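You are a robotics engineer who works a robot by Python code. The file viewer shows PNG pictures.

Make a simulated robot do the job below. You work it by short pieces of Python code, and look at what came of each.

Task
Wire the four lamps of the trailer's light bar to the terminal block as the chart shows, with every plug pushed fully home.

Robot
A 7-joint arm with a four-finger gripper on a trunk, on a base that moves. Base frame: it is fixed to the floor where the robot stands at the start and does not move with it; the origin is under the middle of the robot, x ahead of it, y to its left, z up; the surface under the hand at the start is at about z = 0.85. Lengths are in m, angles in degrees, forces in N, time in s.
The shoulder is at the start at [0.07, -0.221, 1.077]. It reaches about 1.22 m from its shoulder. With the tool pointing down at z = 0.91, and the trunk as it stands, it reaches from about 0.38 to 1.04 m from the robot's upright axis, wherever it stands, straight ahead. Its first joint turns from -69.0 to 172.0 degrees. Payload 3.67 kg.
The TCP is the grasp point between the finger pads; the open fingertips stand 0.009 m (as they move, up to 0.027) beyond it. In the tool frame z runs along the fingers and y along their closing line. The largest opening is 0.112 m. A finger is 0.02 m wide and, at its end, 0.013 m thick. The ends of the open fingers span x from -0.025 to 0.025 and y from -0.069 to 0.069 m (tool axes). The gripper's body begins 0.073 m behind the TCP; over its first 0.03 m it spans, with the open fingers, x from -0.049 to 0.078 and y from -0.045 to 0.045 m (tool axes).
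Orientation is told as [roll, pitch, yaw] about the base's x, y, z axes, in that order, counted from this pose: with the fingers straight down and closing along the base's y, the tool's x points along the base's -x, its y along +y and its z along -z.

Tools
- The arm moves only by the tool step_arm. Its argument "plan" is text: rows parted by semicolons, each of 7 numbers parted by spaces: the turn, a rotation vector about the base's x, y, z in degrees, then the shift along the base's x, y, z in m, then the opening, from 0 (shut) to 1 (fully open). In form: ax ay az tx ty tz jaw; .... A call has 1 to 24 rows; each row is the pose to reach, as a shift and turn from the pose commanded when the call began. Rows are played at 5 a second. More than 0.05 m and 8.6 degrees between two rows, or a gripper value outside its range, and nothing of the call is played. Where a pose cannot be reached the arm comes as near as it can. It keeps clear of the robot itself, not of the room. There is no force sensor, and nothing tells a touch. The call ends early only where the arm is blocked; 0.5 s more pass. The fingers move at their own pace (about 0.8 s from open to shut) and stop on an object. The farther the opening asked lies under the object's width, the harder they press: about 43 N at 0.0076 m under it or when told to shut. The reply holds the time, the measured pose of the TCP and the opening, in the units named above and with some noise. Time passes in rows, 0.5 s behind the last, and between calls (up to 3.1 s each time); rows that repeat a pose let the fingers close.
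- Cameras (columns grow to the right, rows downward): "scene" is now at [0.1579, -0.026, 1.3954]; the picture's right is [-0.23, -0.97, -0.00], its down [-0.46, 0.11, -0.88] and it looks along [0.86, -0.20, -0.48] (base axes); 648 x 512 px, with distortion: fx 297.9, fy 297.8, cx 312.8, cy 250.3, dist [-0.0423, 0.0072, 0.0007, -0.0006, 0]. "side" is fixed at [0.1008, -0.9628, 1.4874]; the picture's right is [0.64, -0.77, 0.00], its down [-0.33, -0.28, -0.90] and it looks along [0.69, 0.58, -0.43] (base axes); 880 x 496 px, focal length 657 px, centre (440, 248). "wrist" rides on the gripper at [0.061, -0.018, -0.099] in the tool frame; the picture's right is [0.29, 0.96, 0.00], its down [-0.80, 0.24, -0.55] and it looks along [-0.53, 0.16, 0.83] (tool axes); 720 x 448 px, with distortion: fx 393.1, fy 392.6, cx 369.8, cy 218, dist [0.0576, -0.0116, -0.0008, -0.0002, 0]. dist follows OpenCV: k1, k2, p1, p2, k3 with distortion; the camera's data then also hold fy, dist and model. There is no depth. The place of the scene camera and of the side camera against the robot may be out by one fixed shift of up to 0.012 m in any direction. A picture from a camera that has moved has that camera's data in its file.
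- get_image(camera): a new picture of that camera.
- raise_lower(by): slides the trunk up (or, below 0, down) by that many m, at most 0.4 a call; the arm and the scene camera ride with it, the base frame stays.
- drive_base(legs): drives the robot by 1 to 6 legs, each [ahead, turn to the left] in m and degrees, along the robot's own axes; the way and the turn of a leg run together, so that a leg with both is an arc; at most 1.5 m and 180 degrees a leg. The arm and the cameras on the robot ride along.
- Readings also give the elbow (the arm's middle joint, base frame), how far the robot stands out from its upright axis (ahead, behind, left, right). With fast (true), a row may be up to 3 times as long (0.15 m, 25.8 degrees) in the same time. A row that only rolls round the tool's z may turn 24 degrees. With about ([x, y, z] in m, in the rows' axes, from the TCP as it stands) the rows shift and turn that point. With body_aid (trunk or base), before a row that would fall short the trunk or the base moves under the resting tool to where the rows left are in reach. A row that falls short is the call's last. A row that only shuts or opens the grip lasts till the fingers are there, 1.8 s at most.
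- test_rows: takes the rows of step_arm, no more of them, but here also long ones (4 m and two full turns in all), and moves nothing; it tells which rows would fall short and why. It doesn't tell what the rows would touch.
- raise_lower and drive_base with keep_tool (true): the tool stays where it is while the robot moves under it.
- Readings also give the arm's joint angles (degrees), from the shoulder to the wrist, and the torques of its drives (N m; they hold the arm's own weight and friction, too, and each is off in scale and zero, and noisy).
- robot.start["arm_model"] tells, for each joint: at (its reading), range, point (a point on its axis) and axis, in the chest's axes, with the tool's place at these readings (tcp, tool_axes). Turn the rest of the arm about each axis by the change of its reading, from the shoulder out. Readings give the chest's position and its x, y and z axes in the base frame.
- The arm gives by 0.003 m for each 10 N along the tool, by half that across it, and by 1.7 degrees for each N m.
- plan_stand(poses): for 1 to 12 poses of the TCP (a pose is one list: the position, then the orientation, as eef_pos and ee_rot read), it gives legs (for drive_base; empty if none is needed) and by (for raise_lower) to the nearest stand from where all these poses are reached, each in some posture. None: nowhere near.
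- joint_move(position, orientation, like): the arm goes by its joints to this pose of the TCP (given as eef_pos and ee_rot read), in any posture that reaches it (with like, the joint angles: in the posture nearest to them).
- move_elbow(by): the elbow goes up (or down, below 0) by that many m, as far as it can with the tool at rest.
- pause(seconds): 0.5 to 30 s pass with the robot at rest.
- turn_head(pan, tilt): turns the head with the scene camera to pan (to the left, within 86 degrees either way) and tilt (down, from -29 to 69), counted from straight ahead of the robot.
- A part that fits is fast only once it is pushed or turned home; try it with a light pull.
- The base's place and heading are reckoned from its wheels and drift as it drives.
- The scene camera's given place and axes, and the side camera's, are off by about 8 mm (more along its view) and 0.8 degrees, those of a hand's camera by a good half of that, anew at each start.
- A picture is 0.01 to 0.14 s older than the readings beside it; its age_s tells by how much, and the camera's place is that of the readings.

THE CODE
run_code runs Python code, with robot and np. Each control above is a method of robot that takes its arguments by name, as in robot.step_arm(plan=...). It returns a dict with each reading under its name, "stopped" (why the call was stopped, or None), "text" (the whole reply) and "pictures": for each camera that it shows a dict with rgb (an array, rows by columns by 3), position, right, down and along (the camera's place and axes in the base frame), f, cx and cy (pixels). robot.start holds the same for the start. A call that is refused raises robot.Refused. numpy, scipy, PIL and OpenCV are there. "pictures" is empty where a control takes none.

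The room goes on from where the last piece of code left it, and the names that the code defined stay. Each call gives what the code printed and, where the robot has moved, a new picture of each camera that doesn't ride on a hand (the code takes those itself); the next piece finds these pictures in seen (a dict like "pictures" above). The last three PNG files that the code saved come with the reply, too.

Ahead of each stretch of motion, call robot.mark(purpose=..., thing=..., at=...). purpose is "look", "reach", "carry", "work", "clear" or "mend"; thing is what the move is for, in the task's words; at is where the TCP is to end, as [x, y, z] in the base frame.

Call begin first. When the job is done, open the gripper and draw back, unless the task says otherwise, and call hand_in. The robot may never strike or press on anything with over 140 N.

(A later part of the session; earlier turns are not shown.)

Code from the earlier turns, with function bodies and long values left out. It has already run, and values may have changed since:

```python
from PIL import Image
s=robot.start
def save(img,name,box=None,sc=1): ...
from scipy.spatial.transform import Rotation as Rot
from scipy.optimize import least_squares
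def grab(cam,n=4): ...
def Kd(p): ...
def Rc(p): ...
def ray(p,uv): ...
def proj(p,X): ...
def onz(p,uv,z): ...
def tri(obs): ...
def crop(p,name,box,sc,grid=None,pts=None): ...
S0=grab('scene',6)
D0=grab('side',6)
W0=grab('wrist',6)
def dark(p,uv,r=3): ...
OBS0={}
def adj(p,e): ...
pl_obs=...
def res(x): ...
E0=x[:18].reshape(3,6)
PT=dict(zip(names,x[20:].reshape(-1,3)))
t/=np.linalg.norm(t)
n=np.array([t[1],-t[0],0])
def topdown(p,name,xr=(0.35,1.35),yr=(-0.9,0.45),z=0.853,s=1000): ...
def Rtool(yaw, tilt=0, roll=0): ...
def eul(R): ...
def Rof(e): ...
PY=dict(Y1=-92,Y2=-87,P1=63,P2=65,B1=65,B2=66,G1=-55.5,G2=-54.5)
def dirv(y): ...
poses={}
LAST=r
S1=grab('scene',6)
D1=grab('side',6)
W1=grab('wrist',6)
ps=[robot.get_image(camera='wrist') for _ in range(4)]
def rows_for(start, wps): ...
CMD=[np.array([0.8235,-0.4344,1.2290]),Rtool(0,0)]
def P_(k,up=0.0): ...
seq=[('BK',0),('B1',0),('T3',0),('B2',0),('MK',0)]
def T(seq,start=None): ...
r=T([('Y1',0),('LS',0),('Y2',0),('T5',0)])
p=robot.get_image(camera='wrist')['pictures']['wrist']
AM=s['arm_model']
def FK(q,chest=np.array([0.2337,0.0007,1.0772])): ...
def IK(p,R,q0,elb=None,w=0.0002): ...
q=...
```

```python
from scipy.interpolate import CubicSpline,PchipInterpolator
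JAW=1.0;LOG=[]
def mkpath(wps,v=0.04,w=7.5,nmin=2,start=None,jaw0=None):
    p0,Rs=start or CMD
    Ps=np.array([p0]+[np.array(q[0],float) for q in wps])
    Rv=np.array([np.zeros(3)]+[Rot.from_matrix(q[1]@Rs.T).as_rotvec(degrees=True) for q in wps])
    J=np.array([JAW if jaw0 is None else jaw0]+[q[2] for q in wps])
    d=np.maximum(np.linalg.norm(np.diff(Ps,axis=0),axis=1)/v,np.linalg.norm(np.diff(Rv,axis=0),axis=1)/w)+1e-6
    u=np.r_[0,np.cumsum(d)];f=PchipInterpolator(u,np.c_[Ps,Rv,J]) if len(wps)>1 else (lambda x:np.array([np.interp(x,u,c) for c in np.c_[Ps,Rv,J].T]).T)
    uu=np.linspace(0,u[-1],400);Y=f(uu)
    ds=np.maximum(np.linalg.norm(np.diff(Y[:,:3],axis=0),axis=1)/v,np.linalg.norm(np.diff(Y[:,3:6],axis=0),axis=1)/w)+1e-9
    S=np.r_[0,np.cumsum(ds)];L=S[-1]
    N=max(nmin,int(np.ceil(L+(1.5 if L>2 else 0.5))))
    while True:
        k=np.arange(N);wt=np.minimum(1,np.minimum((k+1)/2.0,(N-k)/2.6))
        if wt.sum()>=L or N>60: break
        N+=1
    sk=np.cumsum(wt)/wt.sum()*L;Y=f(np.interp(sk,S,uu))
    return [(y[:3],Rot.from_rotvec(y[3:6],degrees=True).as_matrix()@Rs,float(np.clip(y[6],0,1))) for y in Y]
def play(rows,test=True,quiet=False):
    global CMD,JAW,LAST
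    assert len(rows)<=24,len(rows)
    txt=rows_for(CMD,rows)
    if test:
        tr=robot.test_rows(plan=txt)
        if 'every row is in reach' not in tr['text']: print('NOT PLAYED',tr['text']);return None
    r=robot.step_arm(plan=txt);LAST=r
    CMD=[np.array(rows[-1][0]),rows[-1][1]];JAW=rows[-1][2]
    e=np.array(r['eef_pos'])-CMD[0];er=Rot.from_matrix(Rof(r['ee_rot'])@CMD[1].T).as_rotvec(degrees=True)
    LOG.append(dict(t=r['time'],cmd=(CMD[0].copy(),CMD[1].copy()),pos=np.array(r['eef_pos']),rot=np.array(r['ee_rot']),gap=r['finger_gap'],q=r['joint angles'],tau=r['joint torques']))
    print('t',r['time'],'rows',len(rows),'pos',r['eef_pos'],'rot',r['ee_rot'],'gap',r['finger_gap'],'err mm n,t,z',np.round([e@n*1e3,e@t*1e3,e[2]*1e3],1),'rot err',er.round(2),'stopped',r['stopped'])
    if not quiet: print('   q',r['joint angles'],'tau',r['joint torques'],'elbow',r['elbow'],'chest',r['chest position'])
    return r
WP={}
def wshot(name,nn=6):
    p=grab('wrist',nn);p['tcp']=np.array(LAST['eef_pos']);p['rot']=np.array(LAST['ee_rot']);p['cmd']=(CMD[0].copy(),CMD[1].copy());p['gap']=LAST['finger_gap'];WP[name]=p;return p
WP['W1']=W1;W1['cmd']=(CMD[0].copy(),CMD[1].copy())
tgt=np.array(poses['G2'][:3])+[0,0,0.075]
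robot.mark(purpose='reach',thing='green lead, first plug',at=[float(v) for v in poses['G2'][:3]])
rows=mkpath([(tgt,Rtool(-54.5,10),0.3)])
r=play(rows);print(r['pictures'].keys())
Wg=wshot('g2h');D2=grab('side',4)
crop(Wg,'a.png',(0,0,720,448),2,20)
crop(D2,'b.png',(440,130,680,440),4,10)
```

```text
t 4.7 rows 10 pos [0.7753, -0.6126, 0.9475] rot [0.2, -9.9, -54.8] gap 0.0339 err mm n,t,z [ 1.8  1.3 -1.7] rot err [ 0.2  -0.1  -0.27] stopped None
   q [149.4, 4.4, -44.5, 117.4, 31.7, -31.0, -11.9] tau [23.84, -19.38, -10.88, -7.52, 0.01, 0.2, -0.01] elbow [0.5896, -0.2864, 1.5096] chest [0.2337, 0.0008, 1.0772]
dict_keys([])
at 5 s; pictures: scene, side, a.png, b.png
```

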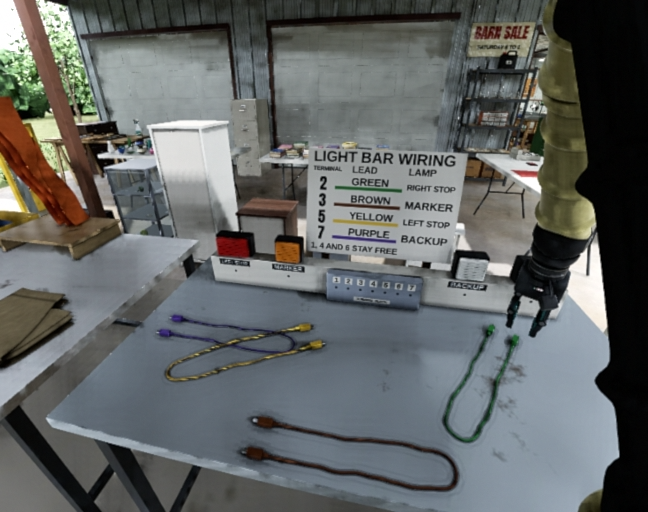

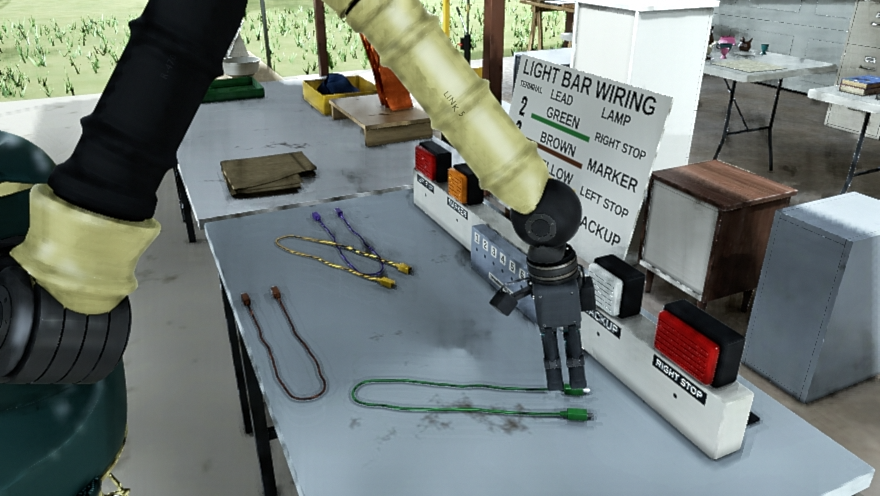

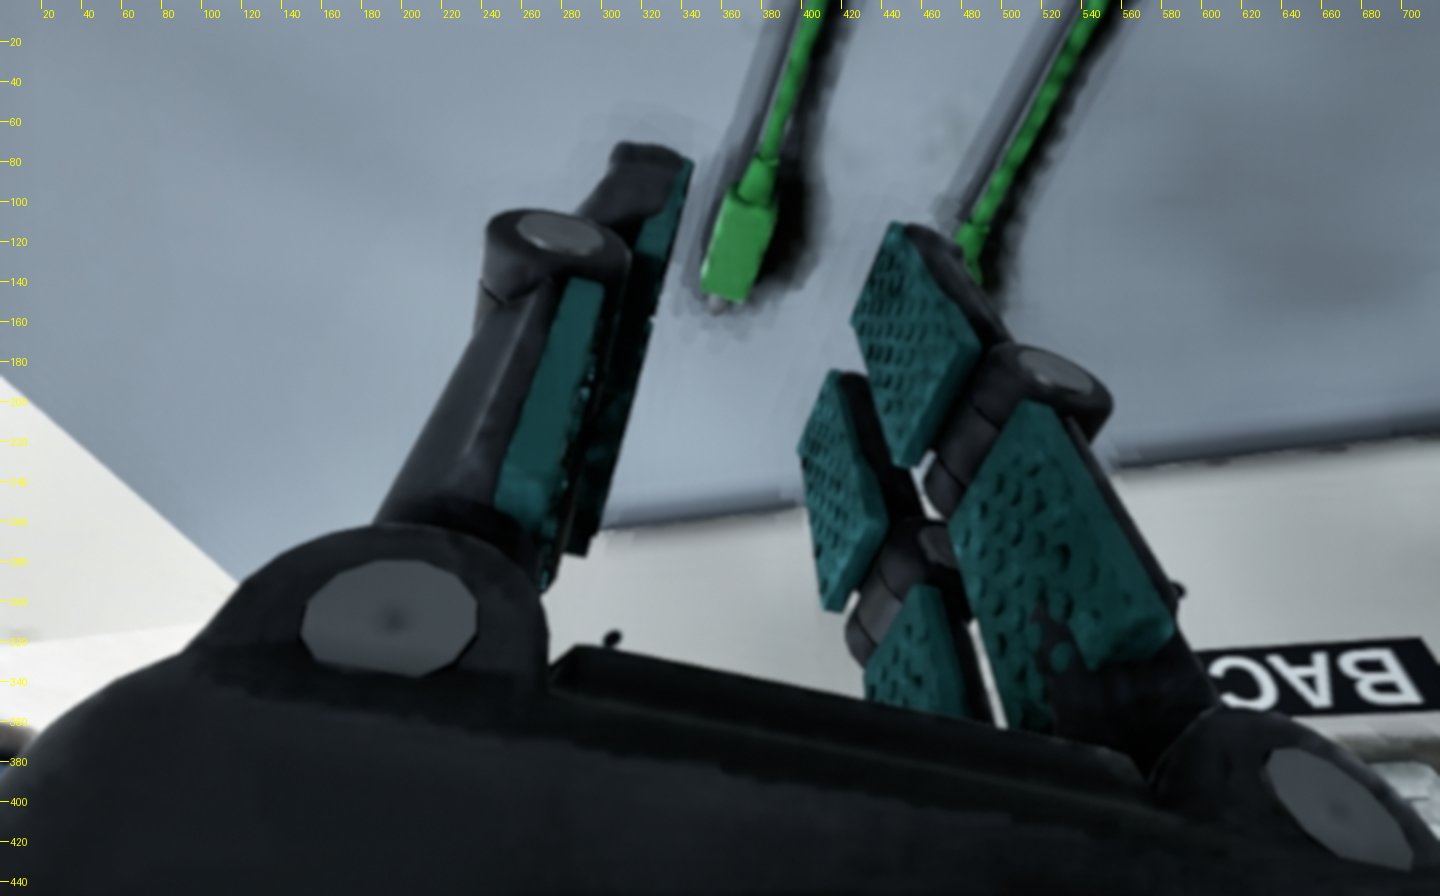

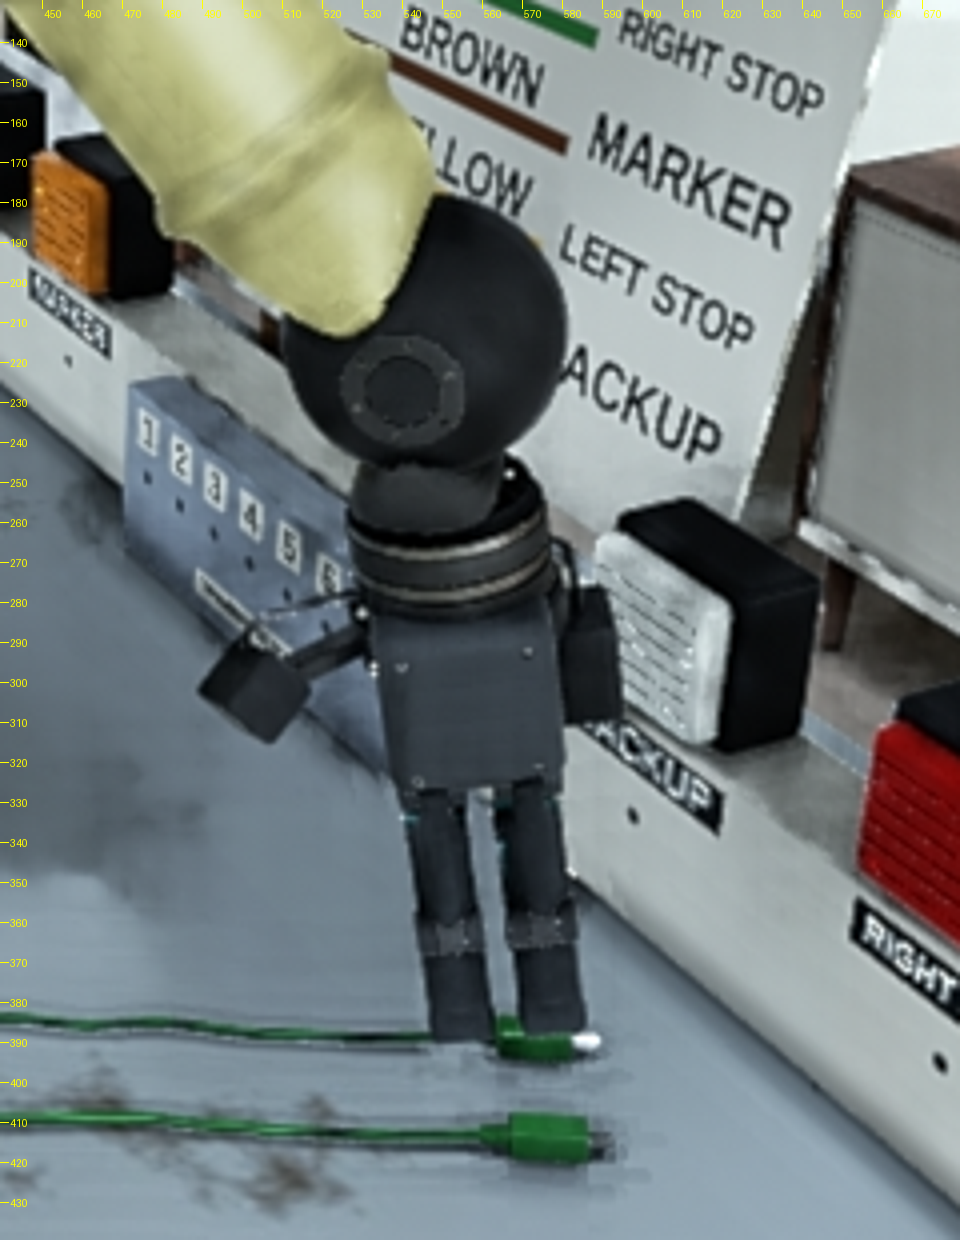

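```python
crop(Wg,'a.png',(290,50,480,260),6,10)
crop(W0,'b.png',(130,30,260,240),6,10)
# tool-frame coordinates of side pixels in plane y=const
tcp=np.array(LAST['eef_pos']);Rt=Rof(LAST['ee_rot'])
def intool(p,uv,y,tcp,Rt):
    o,v=ray(p,uv);o=Rt.T@(o-tcp);v=Rt.T@v;return o+v*(y-o[1])/v[1]
D2a=adj(D2,E0[1])
for nm,uv,y in [('box bot front',(594.5,309.5),-0.02),('box bot front',(594.5,309.5),-0.03),('box top',(593,286),-0.02),('body front',(579.5,325),-0.045),('tip front',(585.5,387.5),-0.03),('tip rear',(547,389.5),-0.03)]:
    print(nm,intool(D2a,uv,y,tcp,Rt))
def cam_in_tool(p):
    Rt=Rof(p['rot']);return Rt.T@(p['position']-p['tcp']),Rt.T@Rc(p)
W0['tcp']=np.array(s['eef_pos']);W0['rot']=np.array(s['ee_rot'])
for p in (W0,W1,Wg): print(*cam_in_tool(p))
crop(D2,'c.png',(520,260,610,430),7,10)
```

```text
box bot front [-0.0438 -0.02   -0.0854]
box bot front [-0.043  -0.03   -0.0917]
box top [-0.0445 -0.02   -0.12  ]
body front [-0.0219 -0.045  -0.0808]
tip front [-0.0223 -0.03    0.0286]
tip rear [ 0.0287 -0.03    0.0263]
[ 0.0611 -0.0186 -0.0999] [[ 0.2879 -0.7954 -0.5333]
 [ 0.9577  0.2397  0.1596]
 [ 0.0009 -0.5566  0.8308]]
[ 0.0621 -0.0183 -0.0988] [[ 0.2878 -0.7965 -0.5318]
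 [ 0.9577  0.2387  0.1607]
 [-0.0011 -0.5555  0.8315]]
[ 0.0605 -0.0194 -0.0983] [[ 0.2872 -0.7968 -0.5317]
 [ 0.9579  0.239   0.1593]
 [ 0.0001 -0.555   0.8318]]
at 5 s; pictures: a.png, b.png, c.png
```

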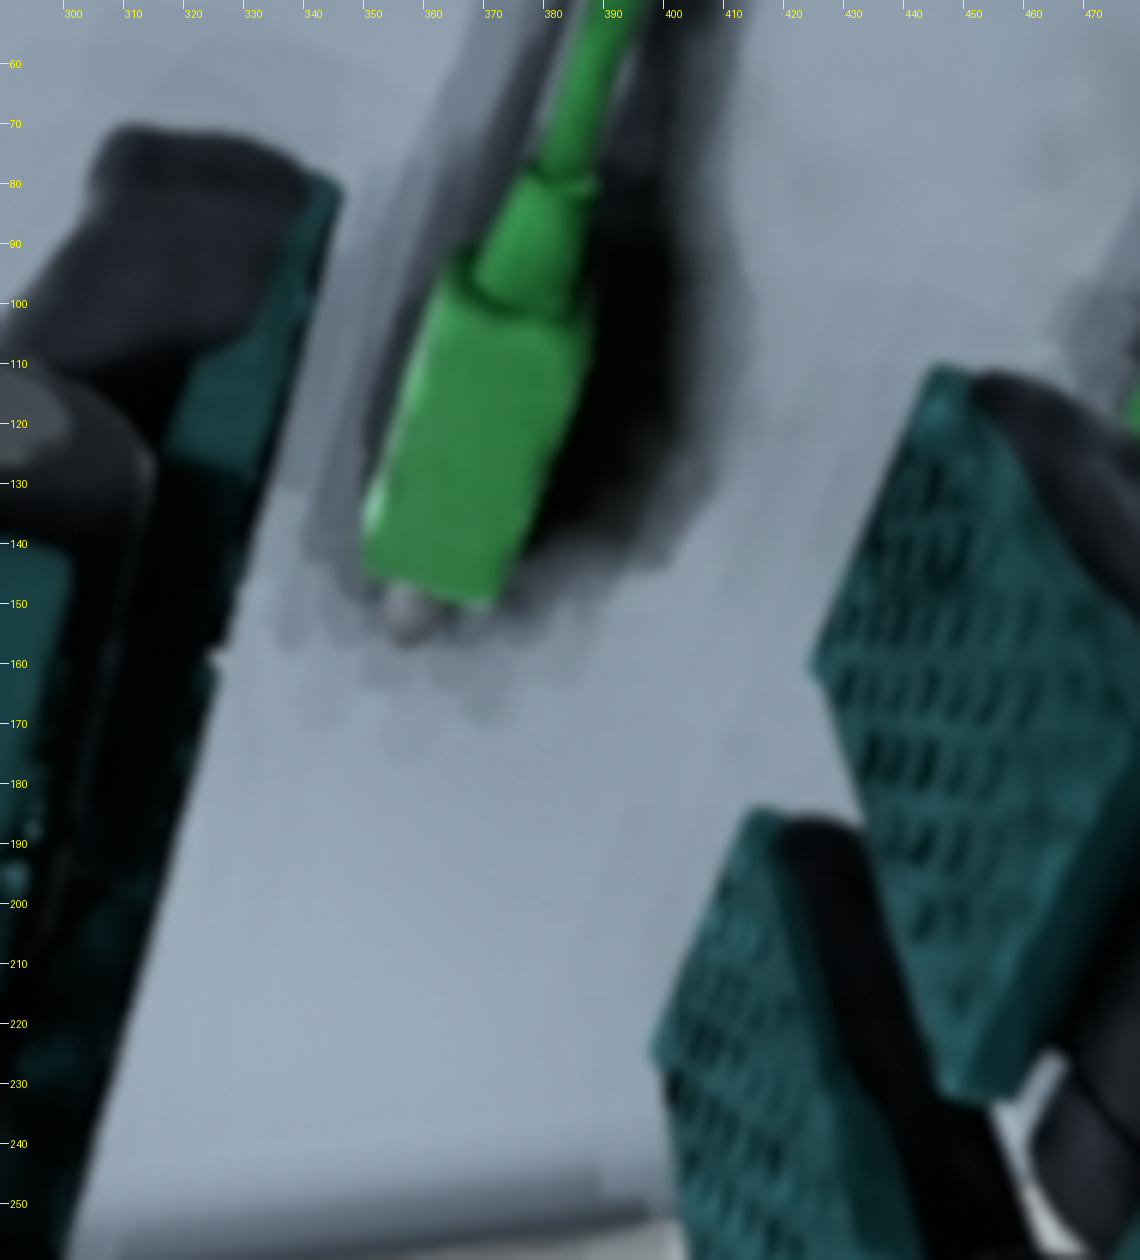

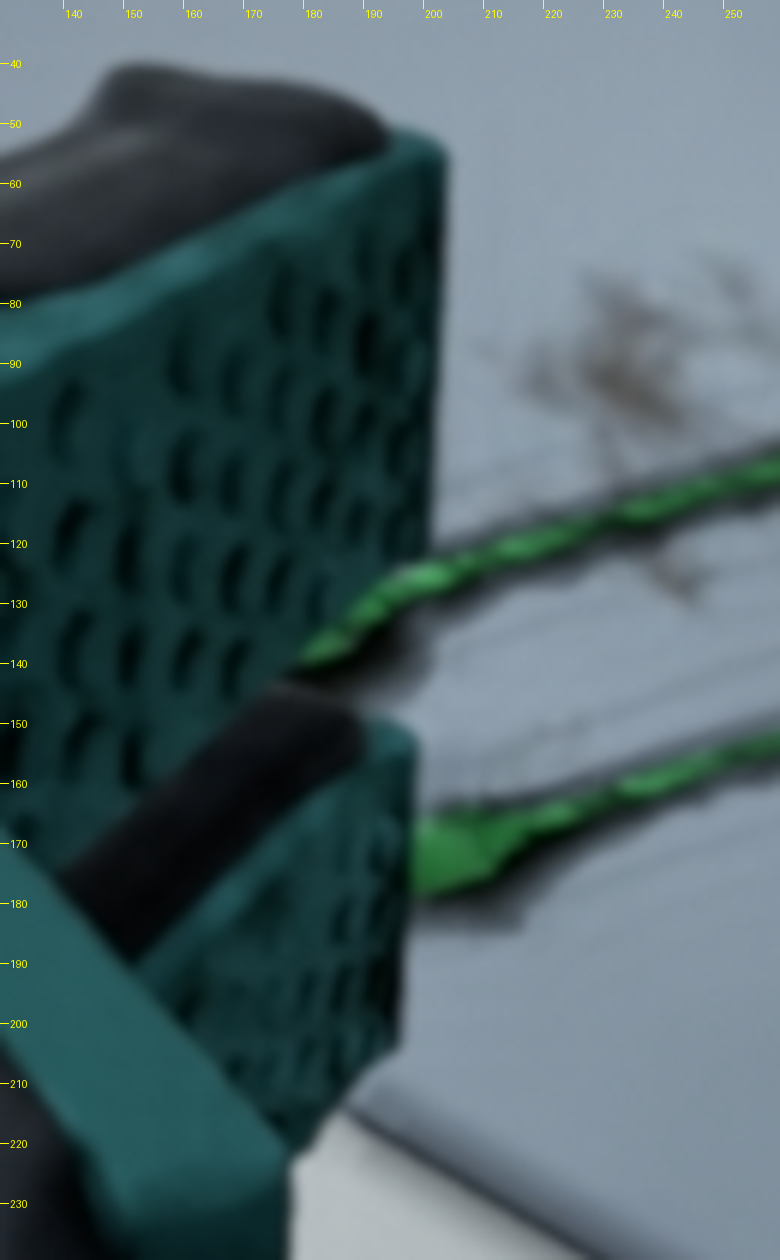

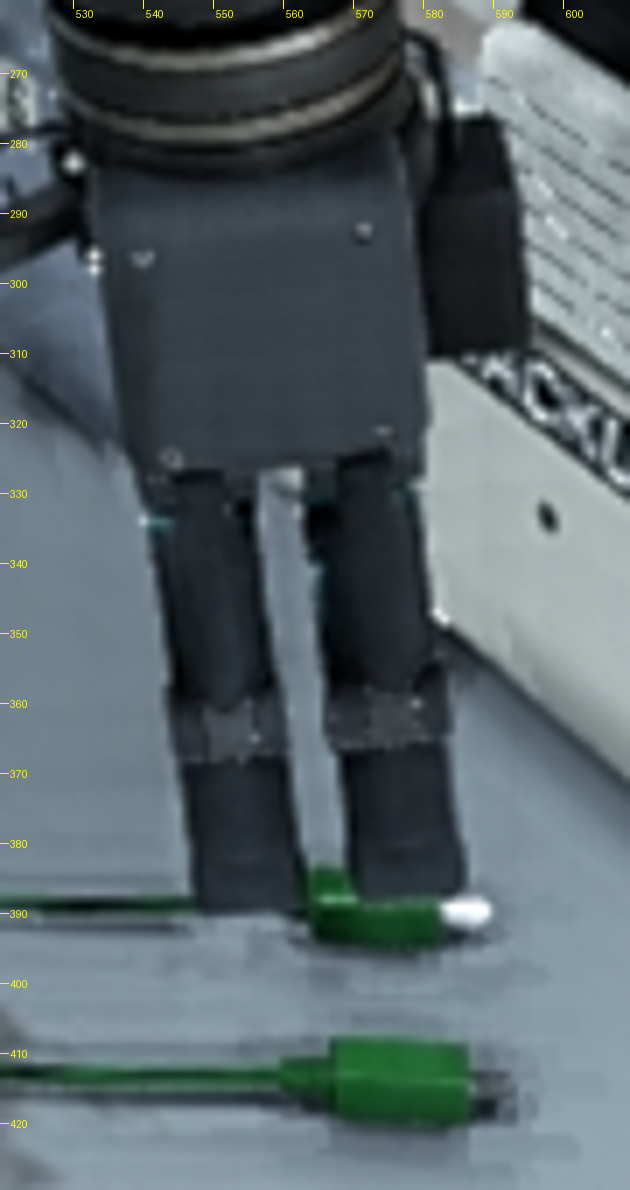

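```python
for nm,uv in dict(T7=(334.5,153),T6=(356.5,169.5),T5=(377.5,186),T4=(397,201),T3=(415.5,215.5),T2=(433.5,229.5),T1=(450.5,242.5),BK=(210,89),MK=(501,304.5)).items():
    print(nm,dark(W1,uv,4),proj(adj(W1,E0[2]),PT[nm])[0])
SOCK=['LS','MK','T1','T2','T3','T4','T5','T6','T7','BK','RS']
OBS=[]  # (picture key, cam, point, uv, sigma)
PIC={'S0':S0,'D0':D0,'W0':W0,'S1':S1,'W1':W1,'g2h':Wg}
FR={'S0':0,'D0':0,'W0':0}
for k in SOCK:
    OBS.append(('S0','scene',k,OBS0[k]['scene'],.25));OBS.append(('D0','side',k,OBS0[k]['side'],.25))
    if 'wrist' in OBS0[k]: OBS.append(('W0','wrist',k,OBS0[k]['wrist'],.3))
    uv=dark(S1,proj(adj(S1,E0[0]),PT[k])[0],3);OBS.append(('S1','scene',k,uv,.25));print(k,uv,proj(adj(S1,E0[0]),PT[k])[0])
for nm,uv in dict(T7=(334.5,153),T6=(356.5,169.5),T5=(377.5,186),T4=(397,201),T3=(415.5,215.5),T2=(433.5,229.5),T1=(450.5,242.5),BK=(210,89),MK=(501,304.5)).items():
    OBS.append(('W1','wrist',nm,dark(W1,uv,4),.4))
OBS.append(('g2h','wrist','RS',dark(Wg,(306,319),7),.4));print(OBS[-1],proj(adj(Wg,E0[2]),PT['RS']))
crop(S1,'a.png',(470,315,535,360),18,10)
crop(S1,'b.png',(150,305,335,360),8,10)
crop(S1,'c.png',(230,405,290,465),16,10)
```

```text
T7 [334.881  153.5604] [333.2503 153.442 ]
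T6 [356.6702 170.3188] [355.1348 170.5081]
T5 [377.3443 186.4107] [375.7605 186.5158]
T4 [396.5863 201.4891] [395.4229 201.6915]
T3 [415.272  215.8121] [414.0437 215.9693]
T2 [433.3907 229.3892] [431.9571 229.788 ]
T1 [451.0857 241.7564] [449.0453 243.1958]
BK [209.9976  88.9375] [207.341   88.2375]
MK [500.1289 305.5149] [500.076  304.9906]
LS [235.6473 270.2827] [236.2589 270.7148]
MK [288.3309 275.7186] [288.7792 276.3526]
T1 [335.8256 286.9469] [336.5533 287.5164]
T2 [347.8168 288.2858] [348.6645 288.9037]
T3 [360.0438 289.5348] [360.864  290.2399]
T4 [372.2683 290.9128] [373.0682 291.5635]
T5 [384.7028 292.4257] [385.4963 292.9556]
T6 [397.3242 293.6226] [398.0959 294.3281]
T7 [410.0751 294.9404] [410.9033 295.7548]
BK [464.2816 294.5408] [465.063  295.2504]
RS [530.7756 301.4922] [531.2888 302.138 ]
('g2h', 'wrist', 'RS', array([304.6564, 324.3777]), 0.4) [[303.4774 318.0989]]
at 5 s; pictures: a.png, b.png, c.png
```

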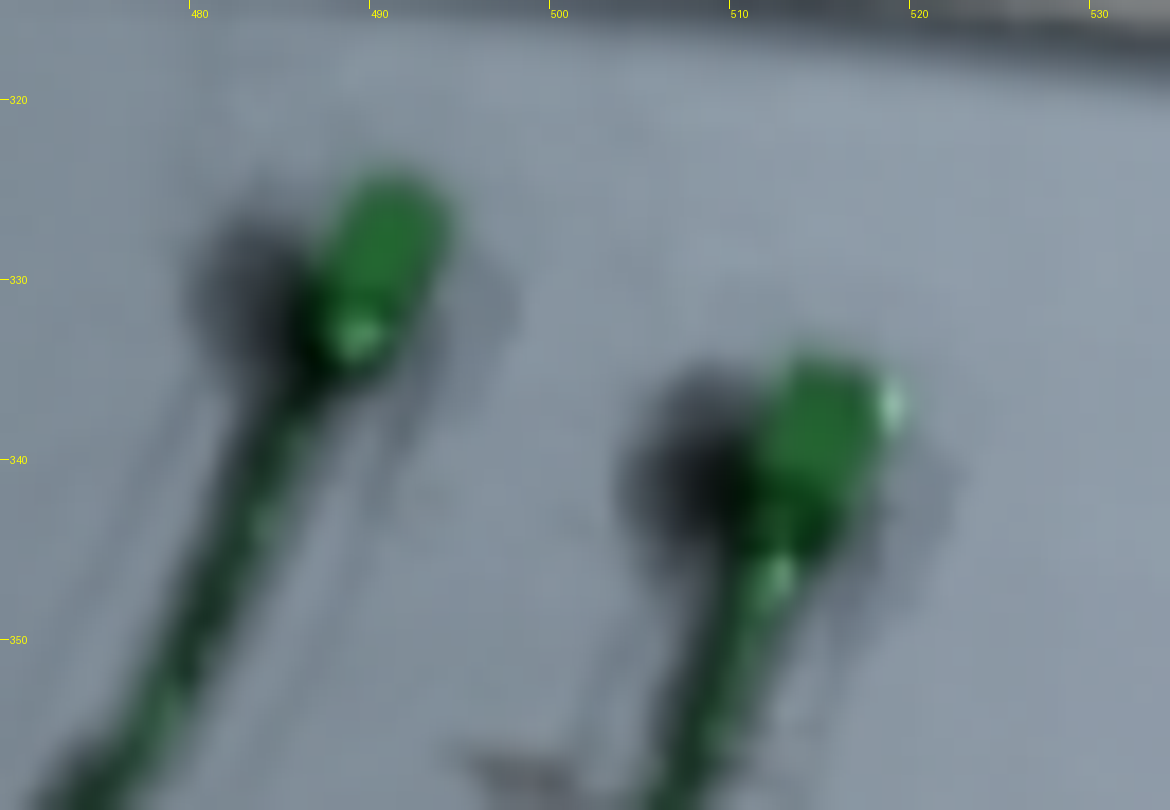

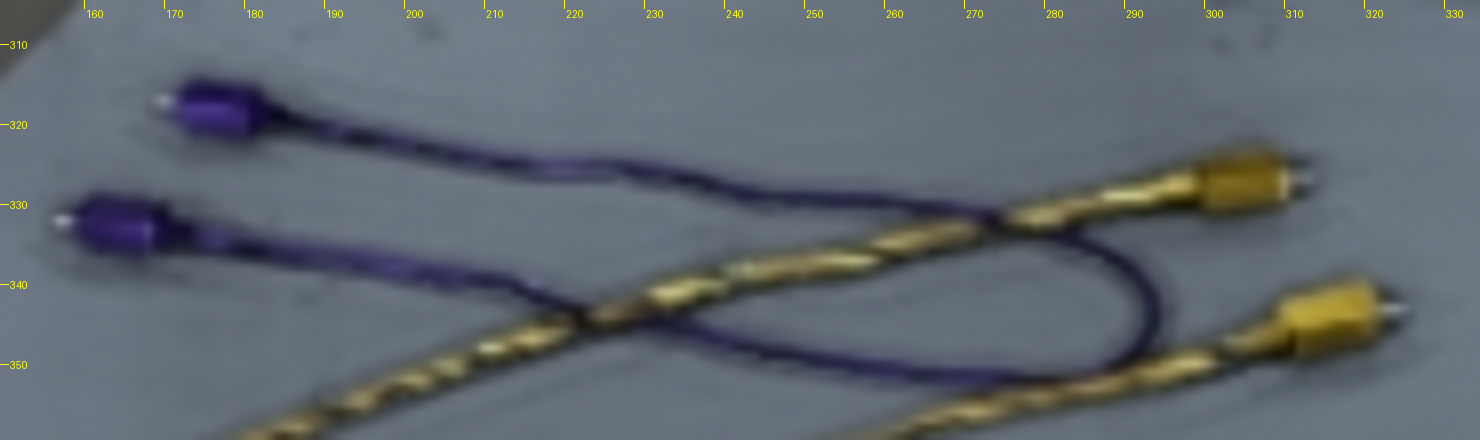

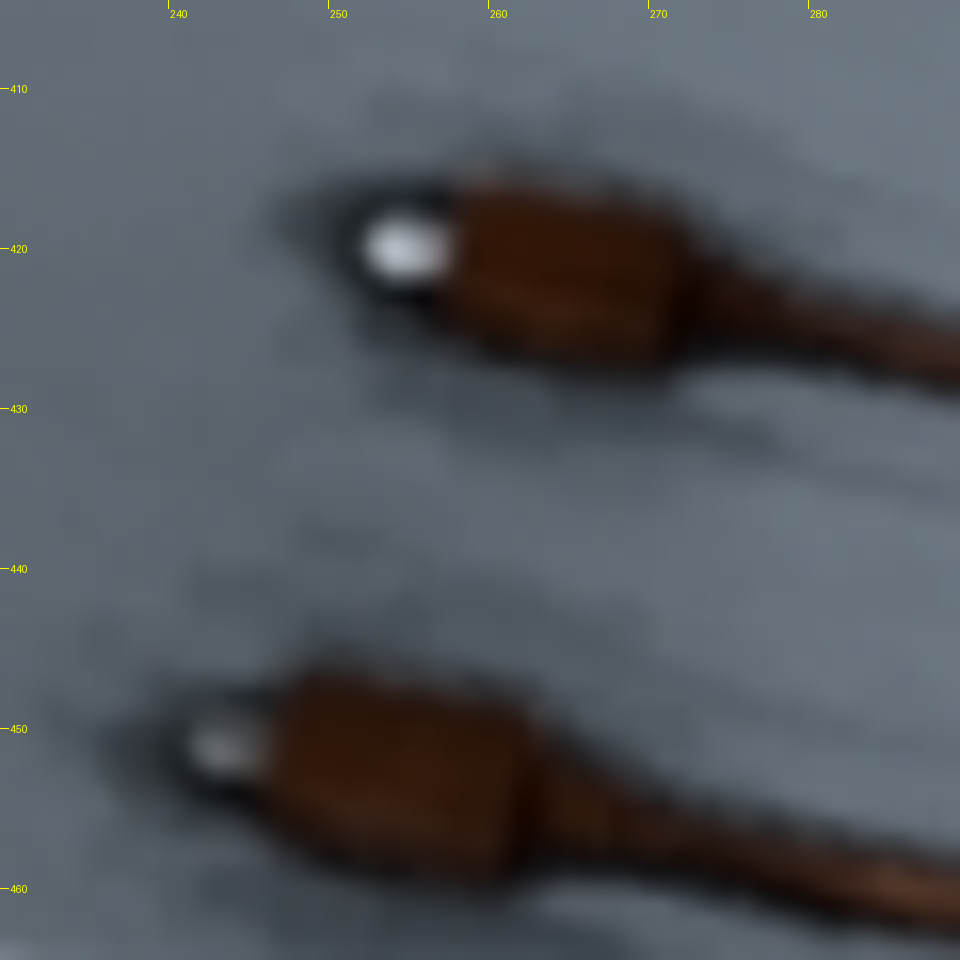

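```python
OBS[-1]=('g2h','wrist','RS',np.array([305.8,318.6]),.5)
OBS=[o for o in OBS if not(o[0]=='W1' and o[2] in('MK','T1'))]
MN=np.array([0.0612,-0.0185,-0.099]);u_,_,v_=np.linalg.svd(np.array([[0.2876,-0.7963,-0.5322],[0.9578,0.2391,0.1598],[0,-0.5556,0.8314]]));RN=u_@v_
def tcp_of(p):
    Ra=Rof(p['rot']);Rb=Rc(p)@RN.T;R=Rot.from_matrix([Ra,Rb]).mean().as_matrix()
    return (p['tcp']+p['position']-R@MN)/2,R
def pj(Xc,p):
    K,d=Kd(p);Xc=np.atleast_2d(Xc);a=Xc[:,:2]/Xc[:,2:];r2=(a**2).sum(1,keepdims=True);x_,y_=a[:,:1],a[:,1:]
    a2=a*(1+d[0]*r2+d[1]*r2**2)+np.c_[2*d[2]*x_*y_+d[3]*(r2+2*x_**2),d[2]*(r2+2*y_**2)+2*d[3]*x_*y_]
    return a2*[K[0,0],K[1,1]]+K[:2,2]
rv=lambda v:Rot.from_rotvec(v).as_matrix()
BT=dict(LS=(.03,.42),MK=(.03,.25),BK=(.03,-.25),RS=(.03,-.42),**{'T%d'%i:(0,(4-i)*.034) for i in range(1,8)})
TOOLOBS=[((.025,-1,'o'),(203.5,53.5)),((.005,-1,'o'),(201,123)),((-.005,-1,'o'),(198.5,152)),((-.025,-1,'o'),(196,204)),
 ((.025,1,'o'),(569,162)),((.005,1,'o'),(536.5,212)),((-.005,1,'o'),(521.5,235)),((-.025,1,'o'),(497.5,273)),
 ((.025,-1,'h'),(346.5,81)),((.025,1,'h'),(445,110)),((.005,1,'h'),(424.5,160.5)),((-.005,1,'h'),(414,185)),((-.025,1,'h'),(398,225.5))]
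# plug observations: (pic,cam,plug,(a,b,c) in half-sizes; 'tip' for the pin's tip, uv, sigma)
PO=[('g2h','wrist','G2',(1,-1,1),(349.5,144.5),1.),('g2h','wrist','G2',(1,1,1),(371.5,151),1.),('g2h','wrist','G2',(-1,-1,1),(362,99.5),1.5),('g2h','wrist','G2',(-1,1,1),(387.5,106.5),1.5),
    ('g2h','wrist','G2',(-1,-1,-1),(364,90.5),1.5),('g2h','wrist','G2','tip',(357,156.5),1.5),
    ('D0','side','G2',(-1,1,1),(566.7,407.7),.5),('D0','side','G2',(1,1,1),(586.3,408.7),.5),('D0','side','G2',(-1,-1,-1),(567.2,419.6),.5),('D0','side','G2',(1,-1,-1),(586.5,420.4),.5),('D0','side','G2',(-1,-1,1),(567.2,412.8),.7),('D0','side','G2',(1,-1,1),(587,413.8),.7),('D0','side','G2','tip',(593,414.8),.7),
    ('D0','side','G1',(-1,1,1),(563.8,383.2),.5),('D0','side','G1',(1,1,1),(582.3,383.8),.5),('D0','side','G1',(-1,-1,-1),(564,394.5),.5),('D0','side','G1',(1,-1,-1),(582.6,395.2),.5),('D0','side','G1','tip',(589.5,389.8),.7),
    ('S1','scene','G1',(0,0,0),(490,330),.6),('S1','scene','G2',(0,0,0),(514.7,340),.6),('S1','scene','Y1',(0,0,0),(305,327.2),.5),('S1','scene','Y2',(0,0,0),(316,344.2),.5),
    ('S1','scene','P1',(0,0,0),(176.8,318),.5),('S1','scene','P2',(0,0,0),(164.3,332.7),.5),('S1','scene','B1',(0,0,0),(264.7,421.7),.5),('S1','scene','B2',(0,0,0),(254.7,453.3),.5),
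    ('S1','scene','Y1','tip',(313.5,326.7),.7),('S1','scene','Y2','tip',(325,343),.7),('S1','scene','P1','tip',(168.5,317),.7),('S1','scene','P2','tip',(156,331.8),.7),('S1','scene','B1','tip',(252,419.7),.7),('S1','scene','B2','tip',(241,450.8),.7)]
for k,o in pl_obs.items():
    for c,uv in o.items(): PO.append(({'scene':'S0','side':'D0','wrist':'W0'}[c],c,k,(0,0,0),uv,.7))
PL0={k:[PT[k][0],PT[k][1],np.radians(PY[k])] for k in PY}
class Par:
    def __init__(s): s.x=[];s.sg=[];s.ix={};s.mu=[]
    def add(s,k,mu,sg):
        mu=np.atleast_1d(np.array(mu,float));s.ix[k]=slice(len(s.mu),len(s.mu)+len(mu));s.mu+=list(mu);s.sg+=list(np.ones(len(mu))*sg)
def BA(verbose=True):
    global G
    pr=Par();d=np.radians
    pr.add('scene',np.zeros(6),np.r_[[.008]*3,[d(.6)]*3]);pr.add('side',np.zeros(6),np.r_[[.008]*3,[d(.6)]*3]);pr.add('wrist',np.zeros(6),np.r_[[.003]*3,[d(.35)]*3])
    pr.add('drift',np.zeros(3),[.004,.004,d(.3)]);pr.add('bar',[1.0086,-.346,.898,d(-24.7)],[.05,.05,.05,.1]);pr.add('h',.05,.003);pr.add('tilt',[0,0],d(.05))
    pr.add('plug',[.028,.014,.014,.01],.005);pr.add('fing',[.009,.026,.0,0,0],[.0007,.003,.0007,.0007,.0007])
    for k in BT: pr.add('d'+k,np.zeros(2),.0003)
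    for k in PL0: pr.add('p'+k,PL0[k],[.05,.05,.3])
    keys=sorted({o[0] for o in OBS}|{o[0] for o in PO});ctype={o[0]:o[1] for o in OBS+PO}
    base={}
    for k in keys:
        if ctype[k]=='wrist': base[k]=tcp_of(PIC[k]);pr.add('n'+k,np.zeros(6),np.r_[[.0004]*3,[d(.08)]*3])
        else:
            base[k]=(np.array(PIC[k]['position']),Rc(PIC[k]))
            if ctype[k]=='scene': pr.add('n'+k,np.zeros(6),np.r_[[.0005]*3,[d(.1)]*3])
    mu=np.array(pr.mu);sg=np.array(pr.sg)
    def unpack(z):
        x=mu+z*sg;g={k:x[v] for k,v in pr.ix.items()};C={}
        e=g['wrist'];g['M']=MN+RN@e[:3];g['RM']=RN@rv(e[3:])
        for k in keys:
            p,R=base[k]
            if 'n'+k in g: p=p+g['n'+k][:3];R=rv(g['n'+k][3:])@R
            if ctype[k]=='wrist': p=p+R@g['M'];R=R@g['RM']
            else: e=g[ctype[k]];p=p+R@e[:3];R=R@rv(e[3:])
            if FR.get(k,1)==0 and ctype[k]!='side':
                Rd=rv([0,0,g['drift'][2]]);p=Rd@p+[*g['drift'][:2],0];R=Rd@R
            C[k]=(p,R)
        b=g['bar'];Rb=rv([*g['tilt'],0])@rv([0,0,b[3]]);g['Rb']=Rb
        g['sock']={k:b[:3]+Rb@[BT[k][0],BT[k][1]+g['d'+k][0],0] for k in BT};g['zt']=b[2]-g['h'][0];g['C']=C
        return g
    def res(z,show=False):
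        g=unpack(z);C=g['C'];r=[z]
        for k,c,nm,uv,sd in OBS:
            p,R=C[k];e=pj((g['sock'][nm]-p)@R,PIC[k])[0]-uv;r.append(e/sd)
            if show and np.abs(e/sd).max()>1.5: print(k,nm,e)
        L,W,H,pl=g['plug']
        for k,c,nm,abc,uv,sd in PO:
            q=g['p'+nm];loc=np.array([L/2+pl,0,0]) if abc=='tip' else np.array(abc)*[L/2,W/2,H/2]
            X=np.array([q[0],q[1],g['zt']+H/2])+rv([0,0,q[2]])@loc;p,R=C[k];e=pj((X-p)@R,PIC[k])[0]-uv;r.append(e/sd)
            if show and np.abs(e/sd).max()>1.5: print(k,nm,abc,e)
        f=g['fing']
        for (x_,sy,st),uv in TOOLOBS:
            X=np.array([x_-np.sign(x_)*f[3] if abs(x_)>.01 else x_+np.sign(x_)*f[4],sy*((.056 if st=='o' else .017)+f[2]),f[0] if st=='o' else f[1]])
            e=pj((X-g['M'])@g['RM'],W0)[0]-uv;r.append(e/1.5)
            if show and np.abs(e).max()>2: print('tool',x_,sy,st,e)
        return np.concatenate(r)
    o=least_squares(res,np.zeros(len(mu)),max_nfev=15);G=unpack(o.x);sd=np.sqrt(np.diag(np.linalg.inv(o.jac.T@o.jac)))*sg
    if verbose:
        res(o.x,True);print('cost',o.cost)
        for k in ['scene','side','wrist','drift','bar','h','plug','fing']: print(k,G[k],'+-',sd[pr.ix[k]])
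        print('M',G['M'],'zt',G['zt'],'yaw',np.degrees(G['bar'][3]))
    return G
import time;t0=time.time();G=BA();print(time.time()-t0)
for k in PL0: print(k,G['p'+k][:2],np.degrees(G['p'+k][2]))
for k in SOCK: print(k,G['sock'][k],G['d'+k])
for k in ['W0','W1','g2h']: print(k,G['n'+k])
```

```text
cost 21.53872228054862
scene [ 0.0062  0.0042  0.0051  0.0046 -0.0028  0.002 ] +- [0.0024 0.0034 0.0016 0.0036 0.003  0.002 ]
side [-0.0013  0.0077  0.0053 -0.0054 -0.0062 -0.0009] +- [0.0032 0.0026 0.0019 0.0019 0.003  0.0025]
wrist [-0.0004  0.0037 -0.0049 -0.0053 -0.01   -0.0002] +- [0.0004 0.0005 0.0009 0.0024 0.0029 0.002 ]
drift [0.001  0.0016 0.0005] +- [0.0011 0.0019 0.0019]
bar [ 1.0105 -0.3482  0.8995 -0.4322] +- [0.0009 0.001  0.0012 0.0026]
h [0.0494] +- [0.0007]
plug [0.0272 0.0123 0.0113 0.01  ] +- [0.0004 0.0005 0.0006 0.0005]
fing [0.0091 0.0261 0.0001 0.0002 0.0001] +- [0.0007 0.001  0.0003 0.0002 0.0002]
M [ 0.0608 -0.0188 -0.1052] zt 0.8500997604656442 yaw -24.76131894325508
11.400326490402222
Y1 [ 0.9602 -0.1439] -96.86404597355757
Y2 [ 0.8957 -0.1579] -89.22961246536454
P1 [1.0753 0.1828] 69.50533002910825
P2 [1.0231 0.205 ] 69.15157519450727
B1 [ 0.7325 -0.0202] 67.6075249863357
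B2 [0.6809 0.002 ] 67.4027463306828
G1 [ 0.8363 -0.6031] -53.90357440752594
G2 [ 0.7902 -0.635 ] -54.43358163488574
LS [1.2136 0.0206 0.8994] [-0. -0.]
MK [ 1.1424 -0.1337  0.8994] [0.0001 0.    ]
T1 [ 1.0532 -0.2556  0.8995] [0. 0.]
T2 [ 1.039  -0.2865  0.8995] [-0.  0.]
T3 [ 1.0247 -0.3174  0.8995] [-0.0001  0.    ]
T4 [ 1.0105 -0.3482  0.8995] [0. 0.]
T5 [ 0.9963 -0.379   0.8995] [ 0.0001 -0.    ]
T6 [ 0.982  -0.4099  0.8995] [ 0. -0.]
T7 [ 0.9677 -0.4409  0.8995] [-0.  0.]
BK [ 0.933  -0.5878  0.8996] [ 0. -0.]
RS [ 0.8618 -0.7422  0.8996] [-0.0001  0.    ]
W0 [-0.      0.     -0.0001 -0.0001  0.0004  0.    ]
W1 [ 0.0001 -0.0001  0.0002 -0.0005 -0.0007 -0.0001]
g2h [-0.0001  0.0001  0.     -0.      0.0001  0.0002]
at 5 s; pictures: none, as the robot has not moved
```

```python
YN=np.degrees(G['bar'][3]);n=dirv(YN);t=dirv(YN+90)
def wcam(p):
    P,R=tcp_of(p);q=dict(p);q['position']=P+R@G['M'];q['right'],q['down'],q['along']=(R@G['RM']).T;return q
def offs(p):
    P,R=tcp_of(p);return P-p['cmd'][0],Rot.from_matrix(R@p['cmd'][1].T).as_rotvec(degrees=True)
print(offs(W1),offs(Wg))
TH=7.;BACK=0.027
def box_pts(c,R,L=.028,W=.012,pl=.010):
    pts=[[a*L/2,b*W/2,cc*W/2] for a in(-1,1) for b in(-1,1) for cc in(-1,1)]+[[L/2+pl,0,0]]
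    return np.array(c)+np.array(pts)@R.T
off,offr=offs(Wg)
g=G['pG2'];gy=np.degrees(g[2]);tg=np.array([g[0],g[1],0.8808])-BACK*dirv(gy)
print(tg,CMD[0])
Rg=rv(-np.radians(offr)*0.7)@Rtool(gy,TH)
rows=mkpath([(tg-off+[0,0,0.02],Rg,0.28),(tg-off,Rg,0.28)],v=0.025)
r=play(rows)
Wp=wshot('g2g');print(offs(Wp),tcp_of(Wp)[0]-tg)
pp=proj(wcam(Wp),box_pts([g[0],g[1],G['zt']+.006],rv([0,0,g[2]])))
crop(Wp,'a.png',(290,60,490,300),5,10,pp)
D=grab('side',4);crop(D,'b.png',(520,340,620,440),10,10)
```

```text
(array([-0.0001, -0.0002,  0.0001]), array([ 0.0284,  0.112 , -0.0934])) (array([ 0.002 , -0.0002, -0.0019]), array([ 0.2072, -0.0859, -0.278 ]))
[ 0.7745 -0.613   0.8808] [ 0.7732 -0.613   0.9492]
t 5.9 rows 5 pos [0.7728, -0.6133, 0.8836] rot [-0.2, -7.3, -54.3] gap 0.031 err mm n,t,z [ 0.5 -0.2  0.9] rot err [-0.21 -0.07 -0.09] stopped None
   q [145.0, 8.7, -42.0, 116.9, 33.5, -27.6, -13.9] tau [25.76, -20.47, -9.88, -6.15, 0.12, 0.16, -0.07] elbow [0.6203, -0.3239, 1.4772] chest [0.2338, 0.0005, 1.0768]
(array([ 0.001 , -0.0008,  0.0007]), array([-0.2199, -0.0652, -0.1131])) [-0.001  -0.0007  0.0026]
at 6 s; pictures: scene, side, a.png, b.png
```

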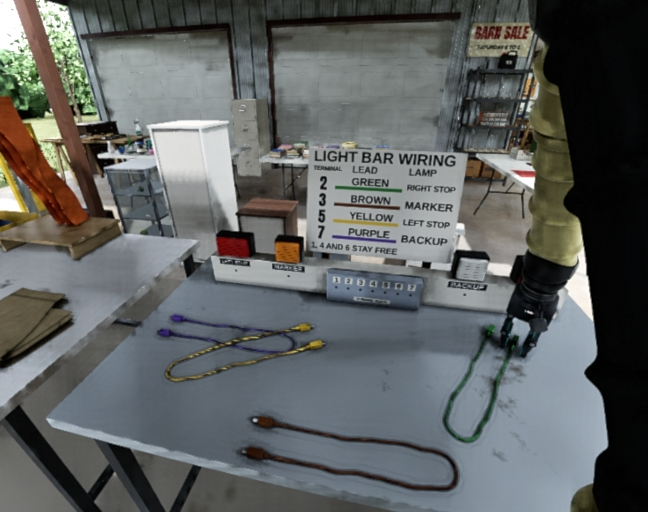

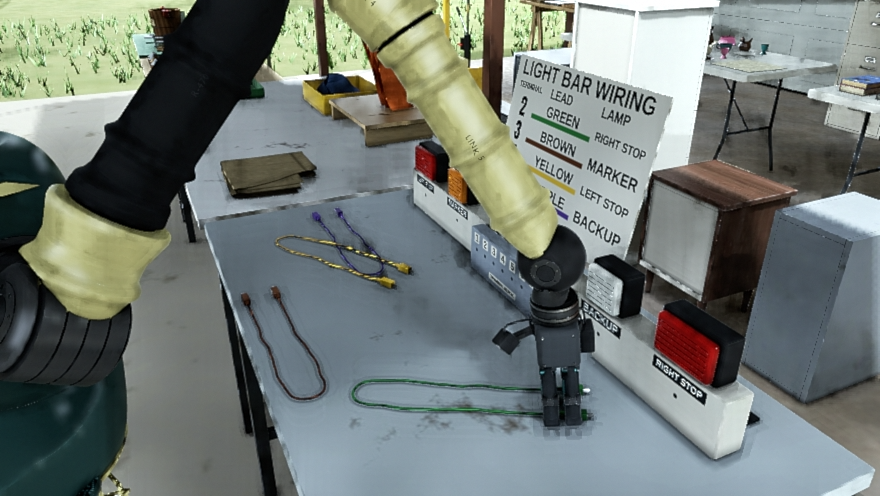

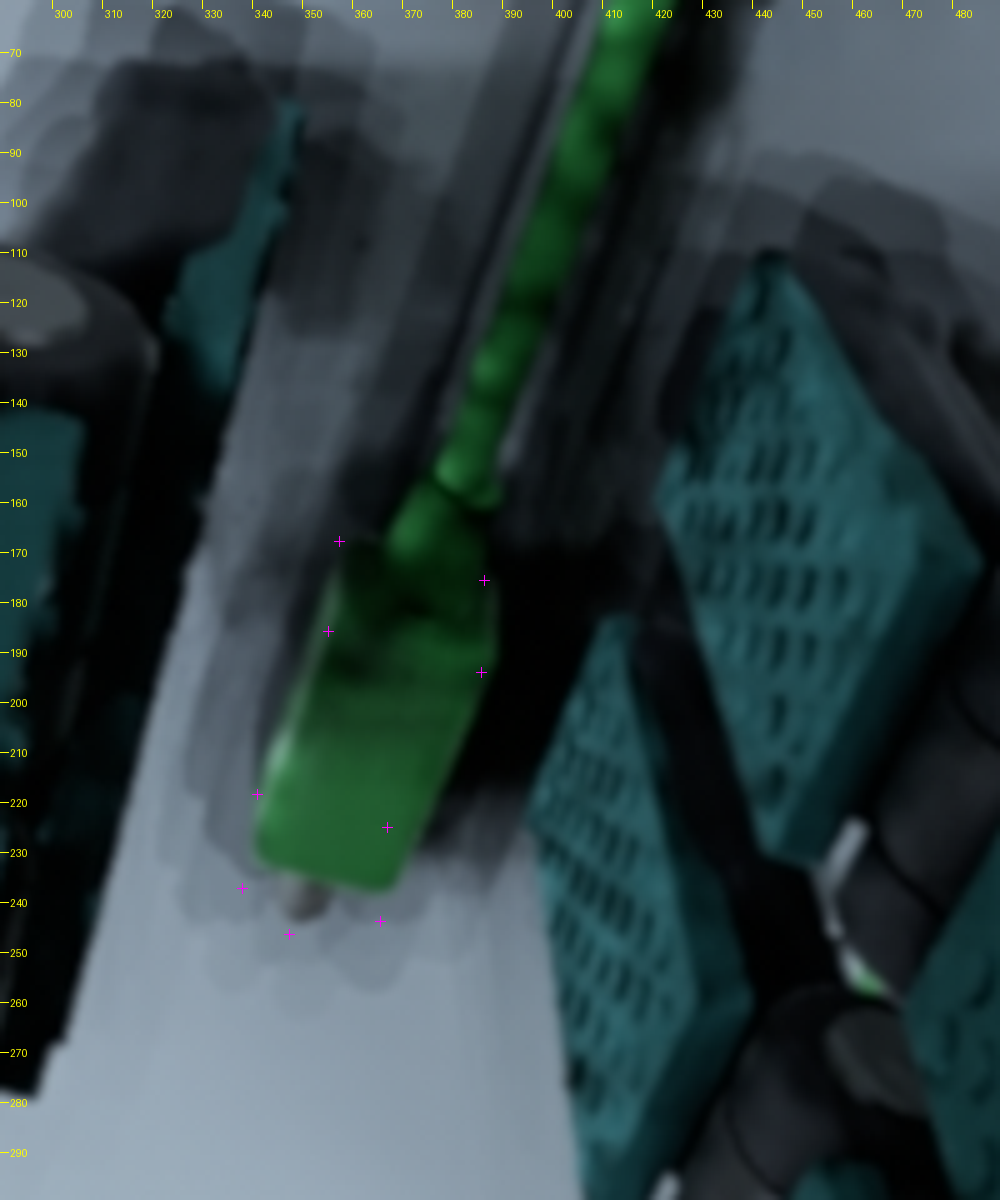

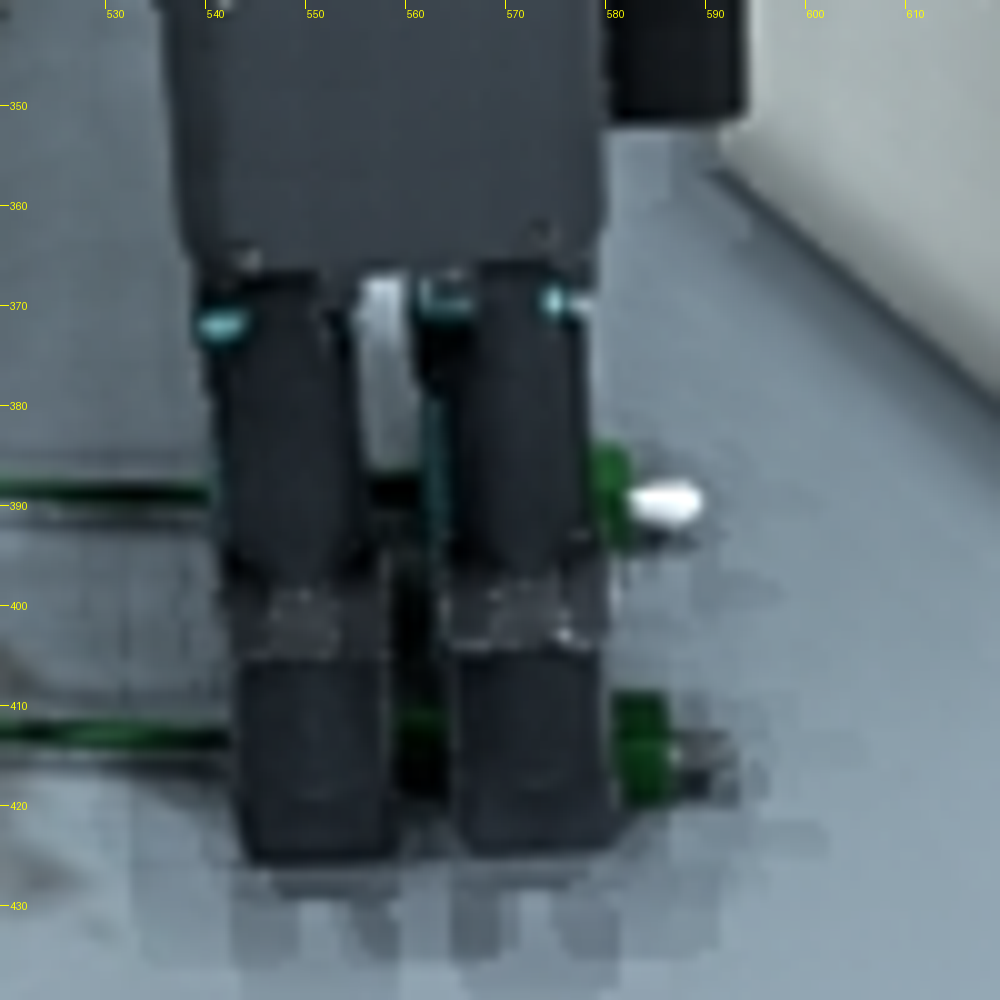

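```python
W2=grab('wrist',6);print(W2['position'],Wp['position'],W2['age_s'],Wp['age_s'],W2['along'],Wp['along'])
tr=robot.test_rows(plan='0 0 0 0 0 0 0.28');print(tr)
def bright(p,g=0.6):
    im=p['rgb'] if isinstance(p,dict) else p
    return (255*(im/255.)**g).astype(np.uint8)
a=crop(bright(Wp),None,(320,140,420,260),7,10,pp);b=crop(bright(W2),None,(320,140,420,260),7,10,pp)
def side_by(ims,name):
    o=Image.new('RGB',(sum(i.width for i in ims),max(i.height for i in ims)));x=0
    for i in ims:o.paste(i,(x,0));x+=i.width
    o.save(name)
side_by([a,b],'a.png')
print({k:v for k,v in seen['scene'].items() if k!='rgb'},seen.keys())
```

```text
[ 0.7166 -0.5652  0.9737] [ 0.7166 -0.5652  0.9737] 0.12 0.12 [ 0.4965 -0.4236 -0.7577] [ 0.4965 -0.4236 -0.7577]
{'stopped': None, 'text': 'every row is in reach', 'every row is in reach': '', 'pictures': {}}
{'position': array([ 0.3914, -0.0251,  1.3951]), 'right': array([-0.2347, -0.9721, -0.0002]), 'down': array([-0.4624,  0.1118, -0.8796]), 'along': array([ 0.8551, -0.2063, -0.4757]), 'f': 297.9, 'cx': 312.8, 'cy': 250.3, 'fy': 297.8, 'dist': array([-0.0423,  0.0072,  0.0007, -0.0006,  0.    ]), 'model': 'radial', 'age_s': 0.115} dict_keys(['scene', 'side'])
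at 6 s; pictures: scene, side, a.png
```

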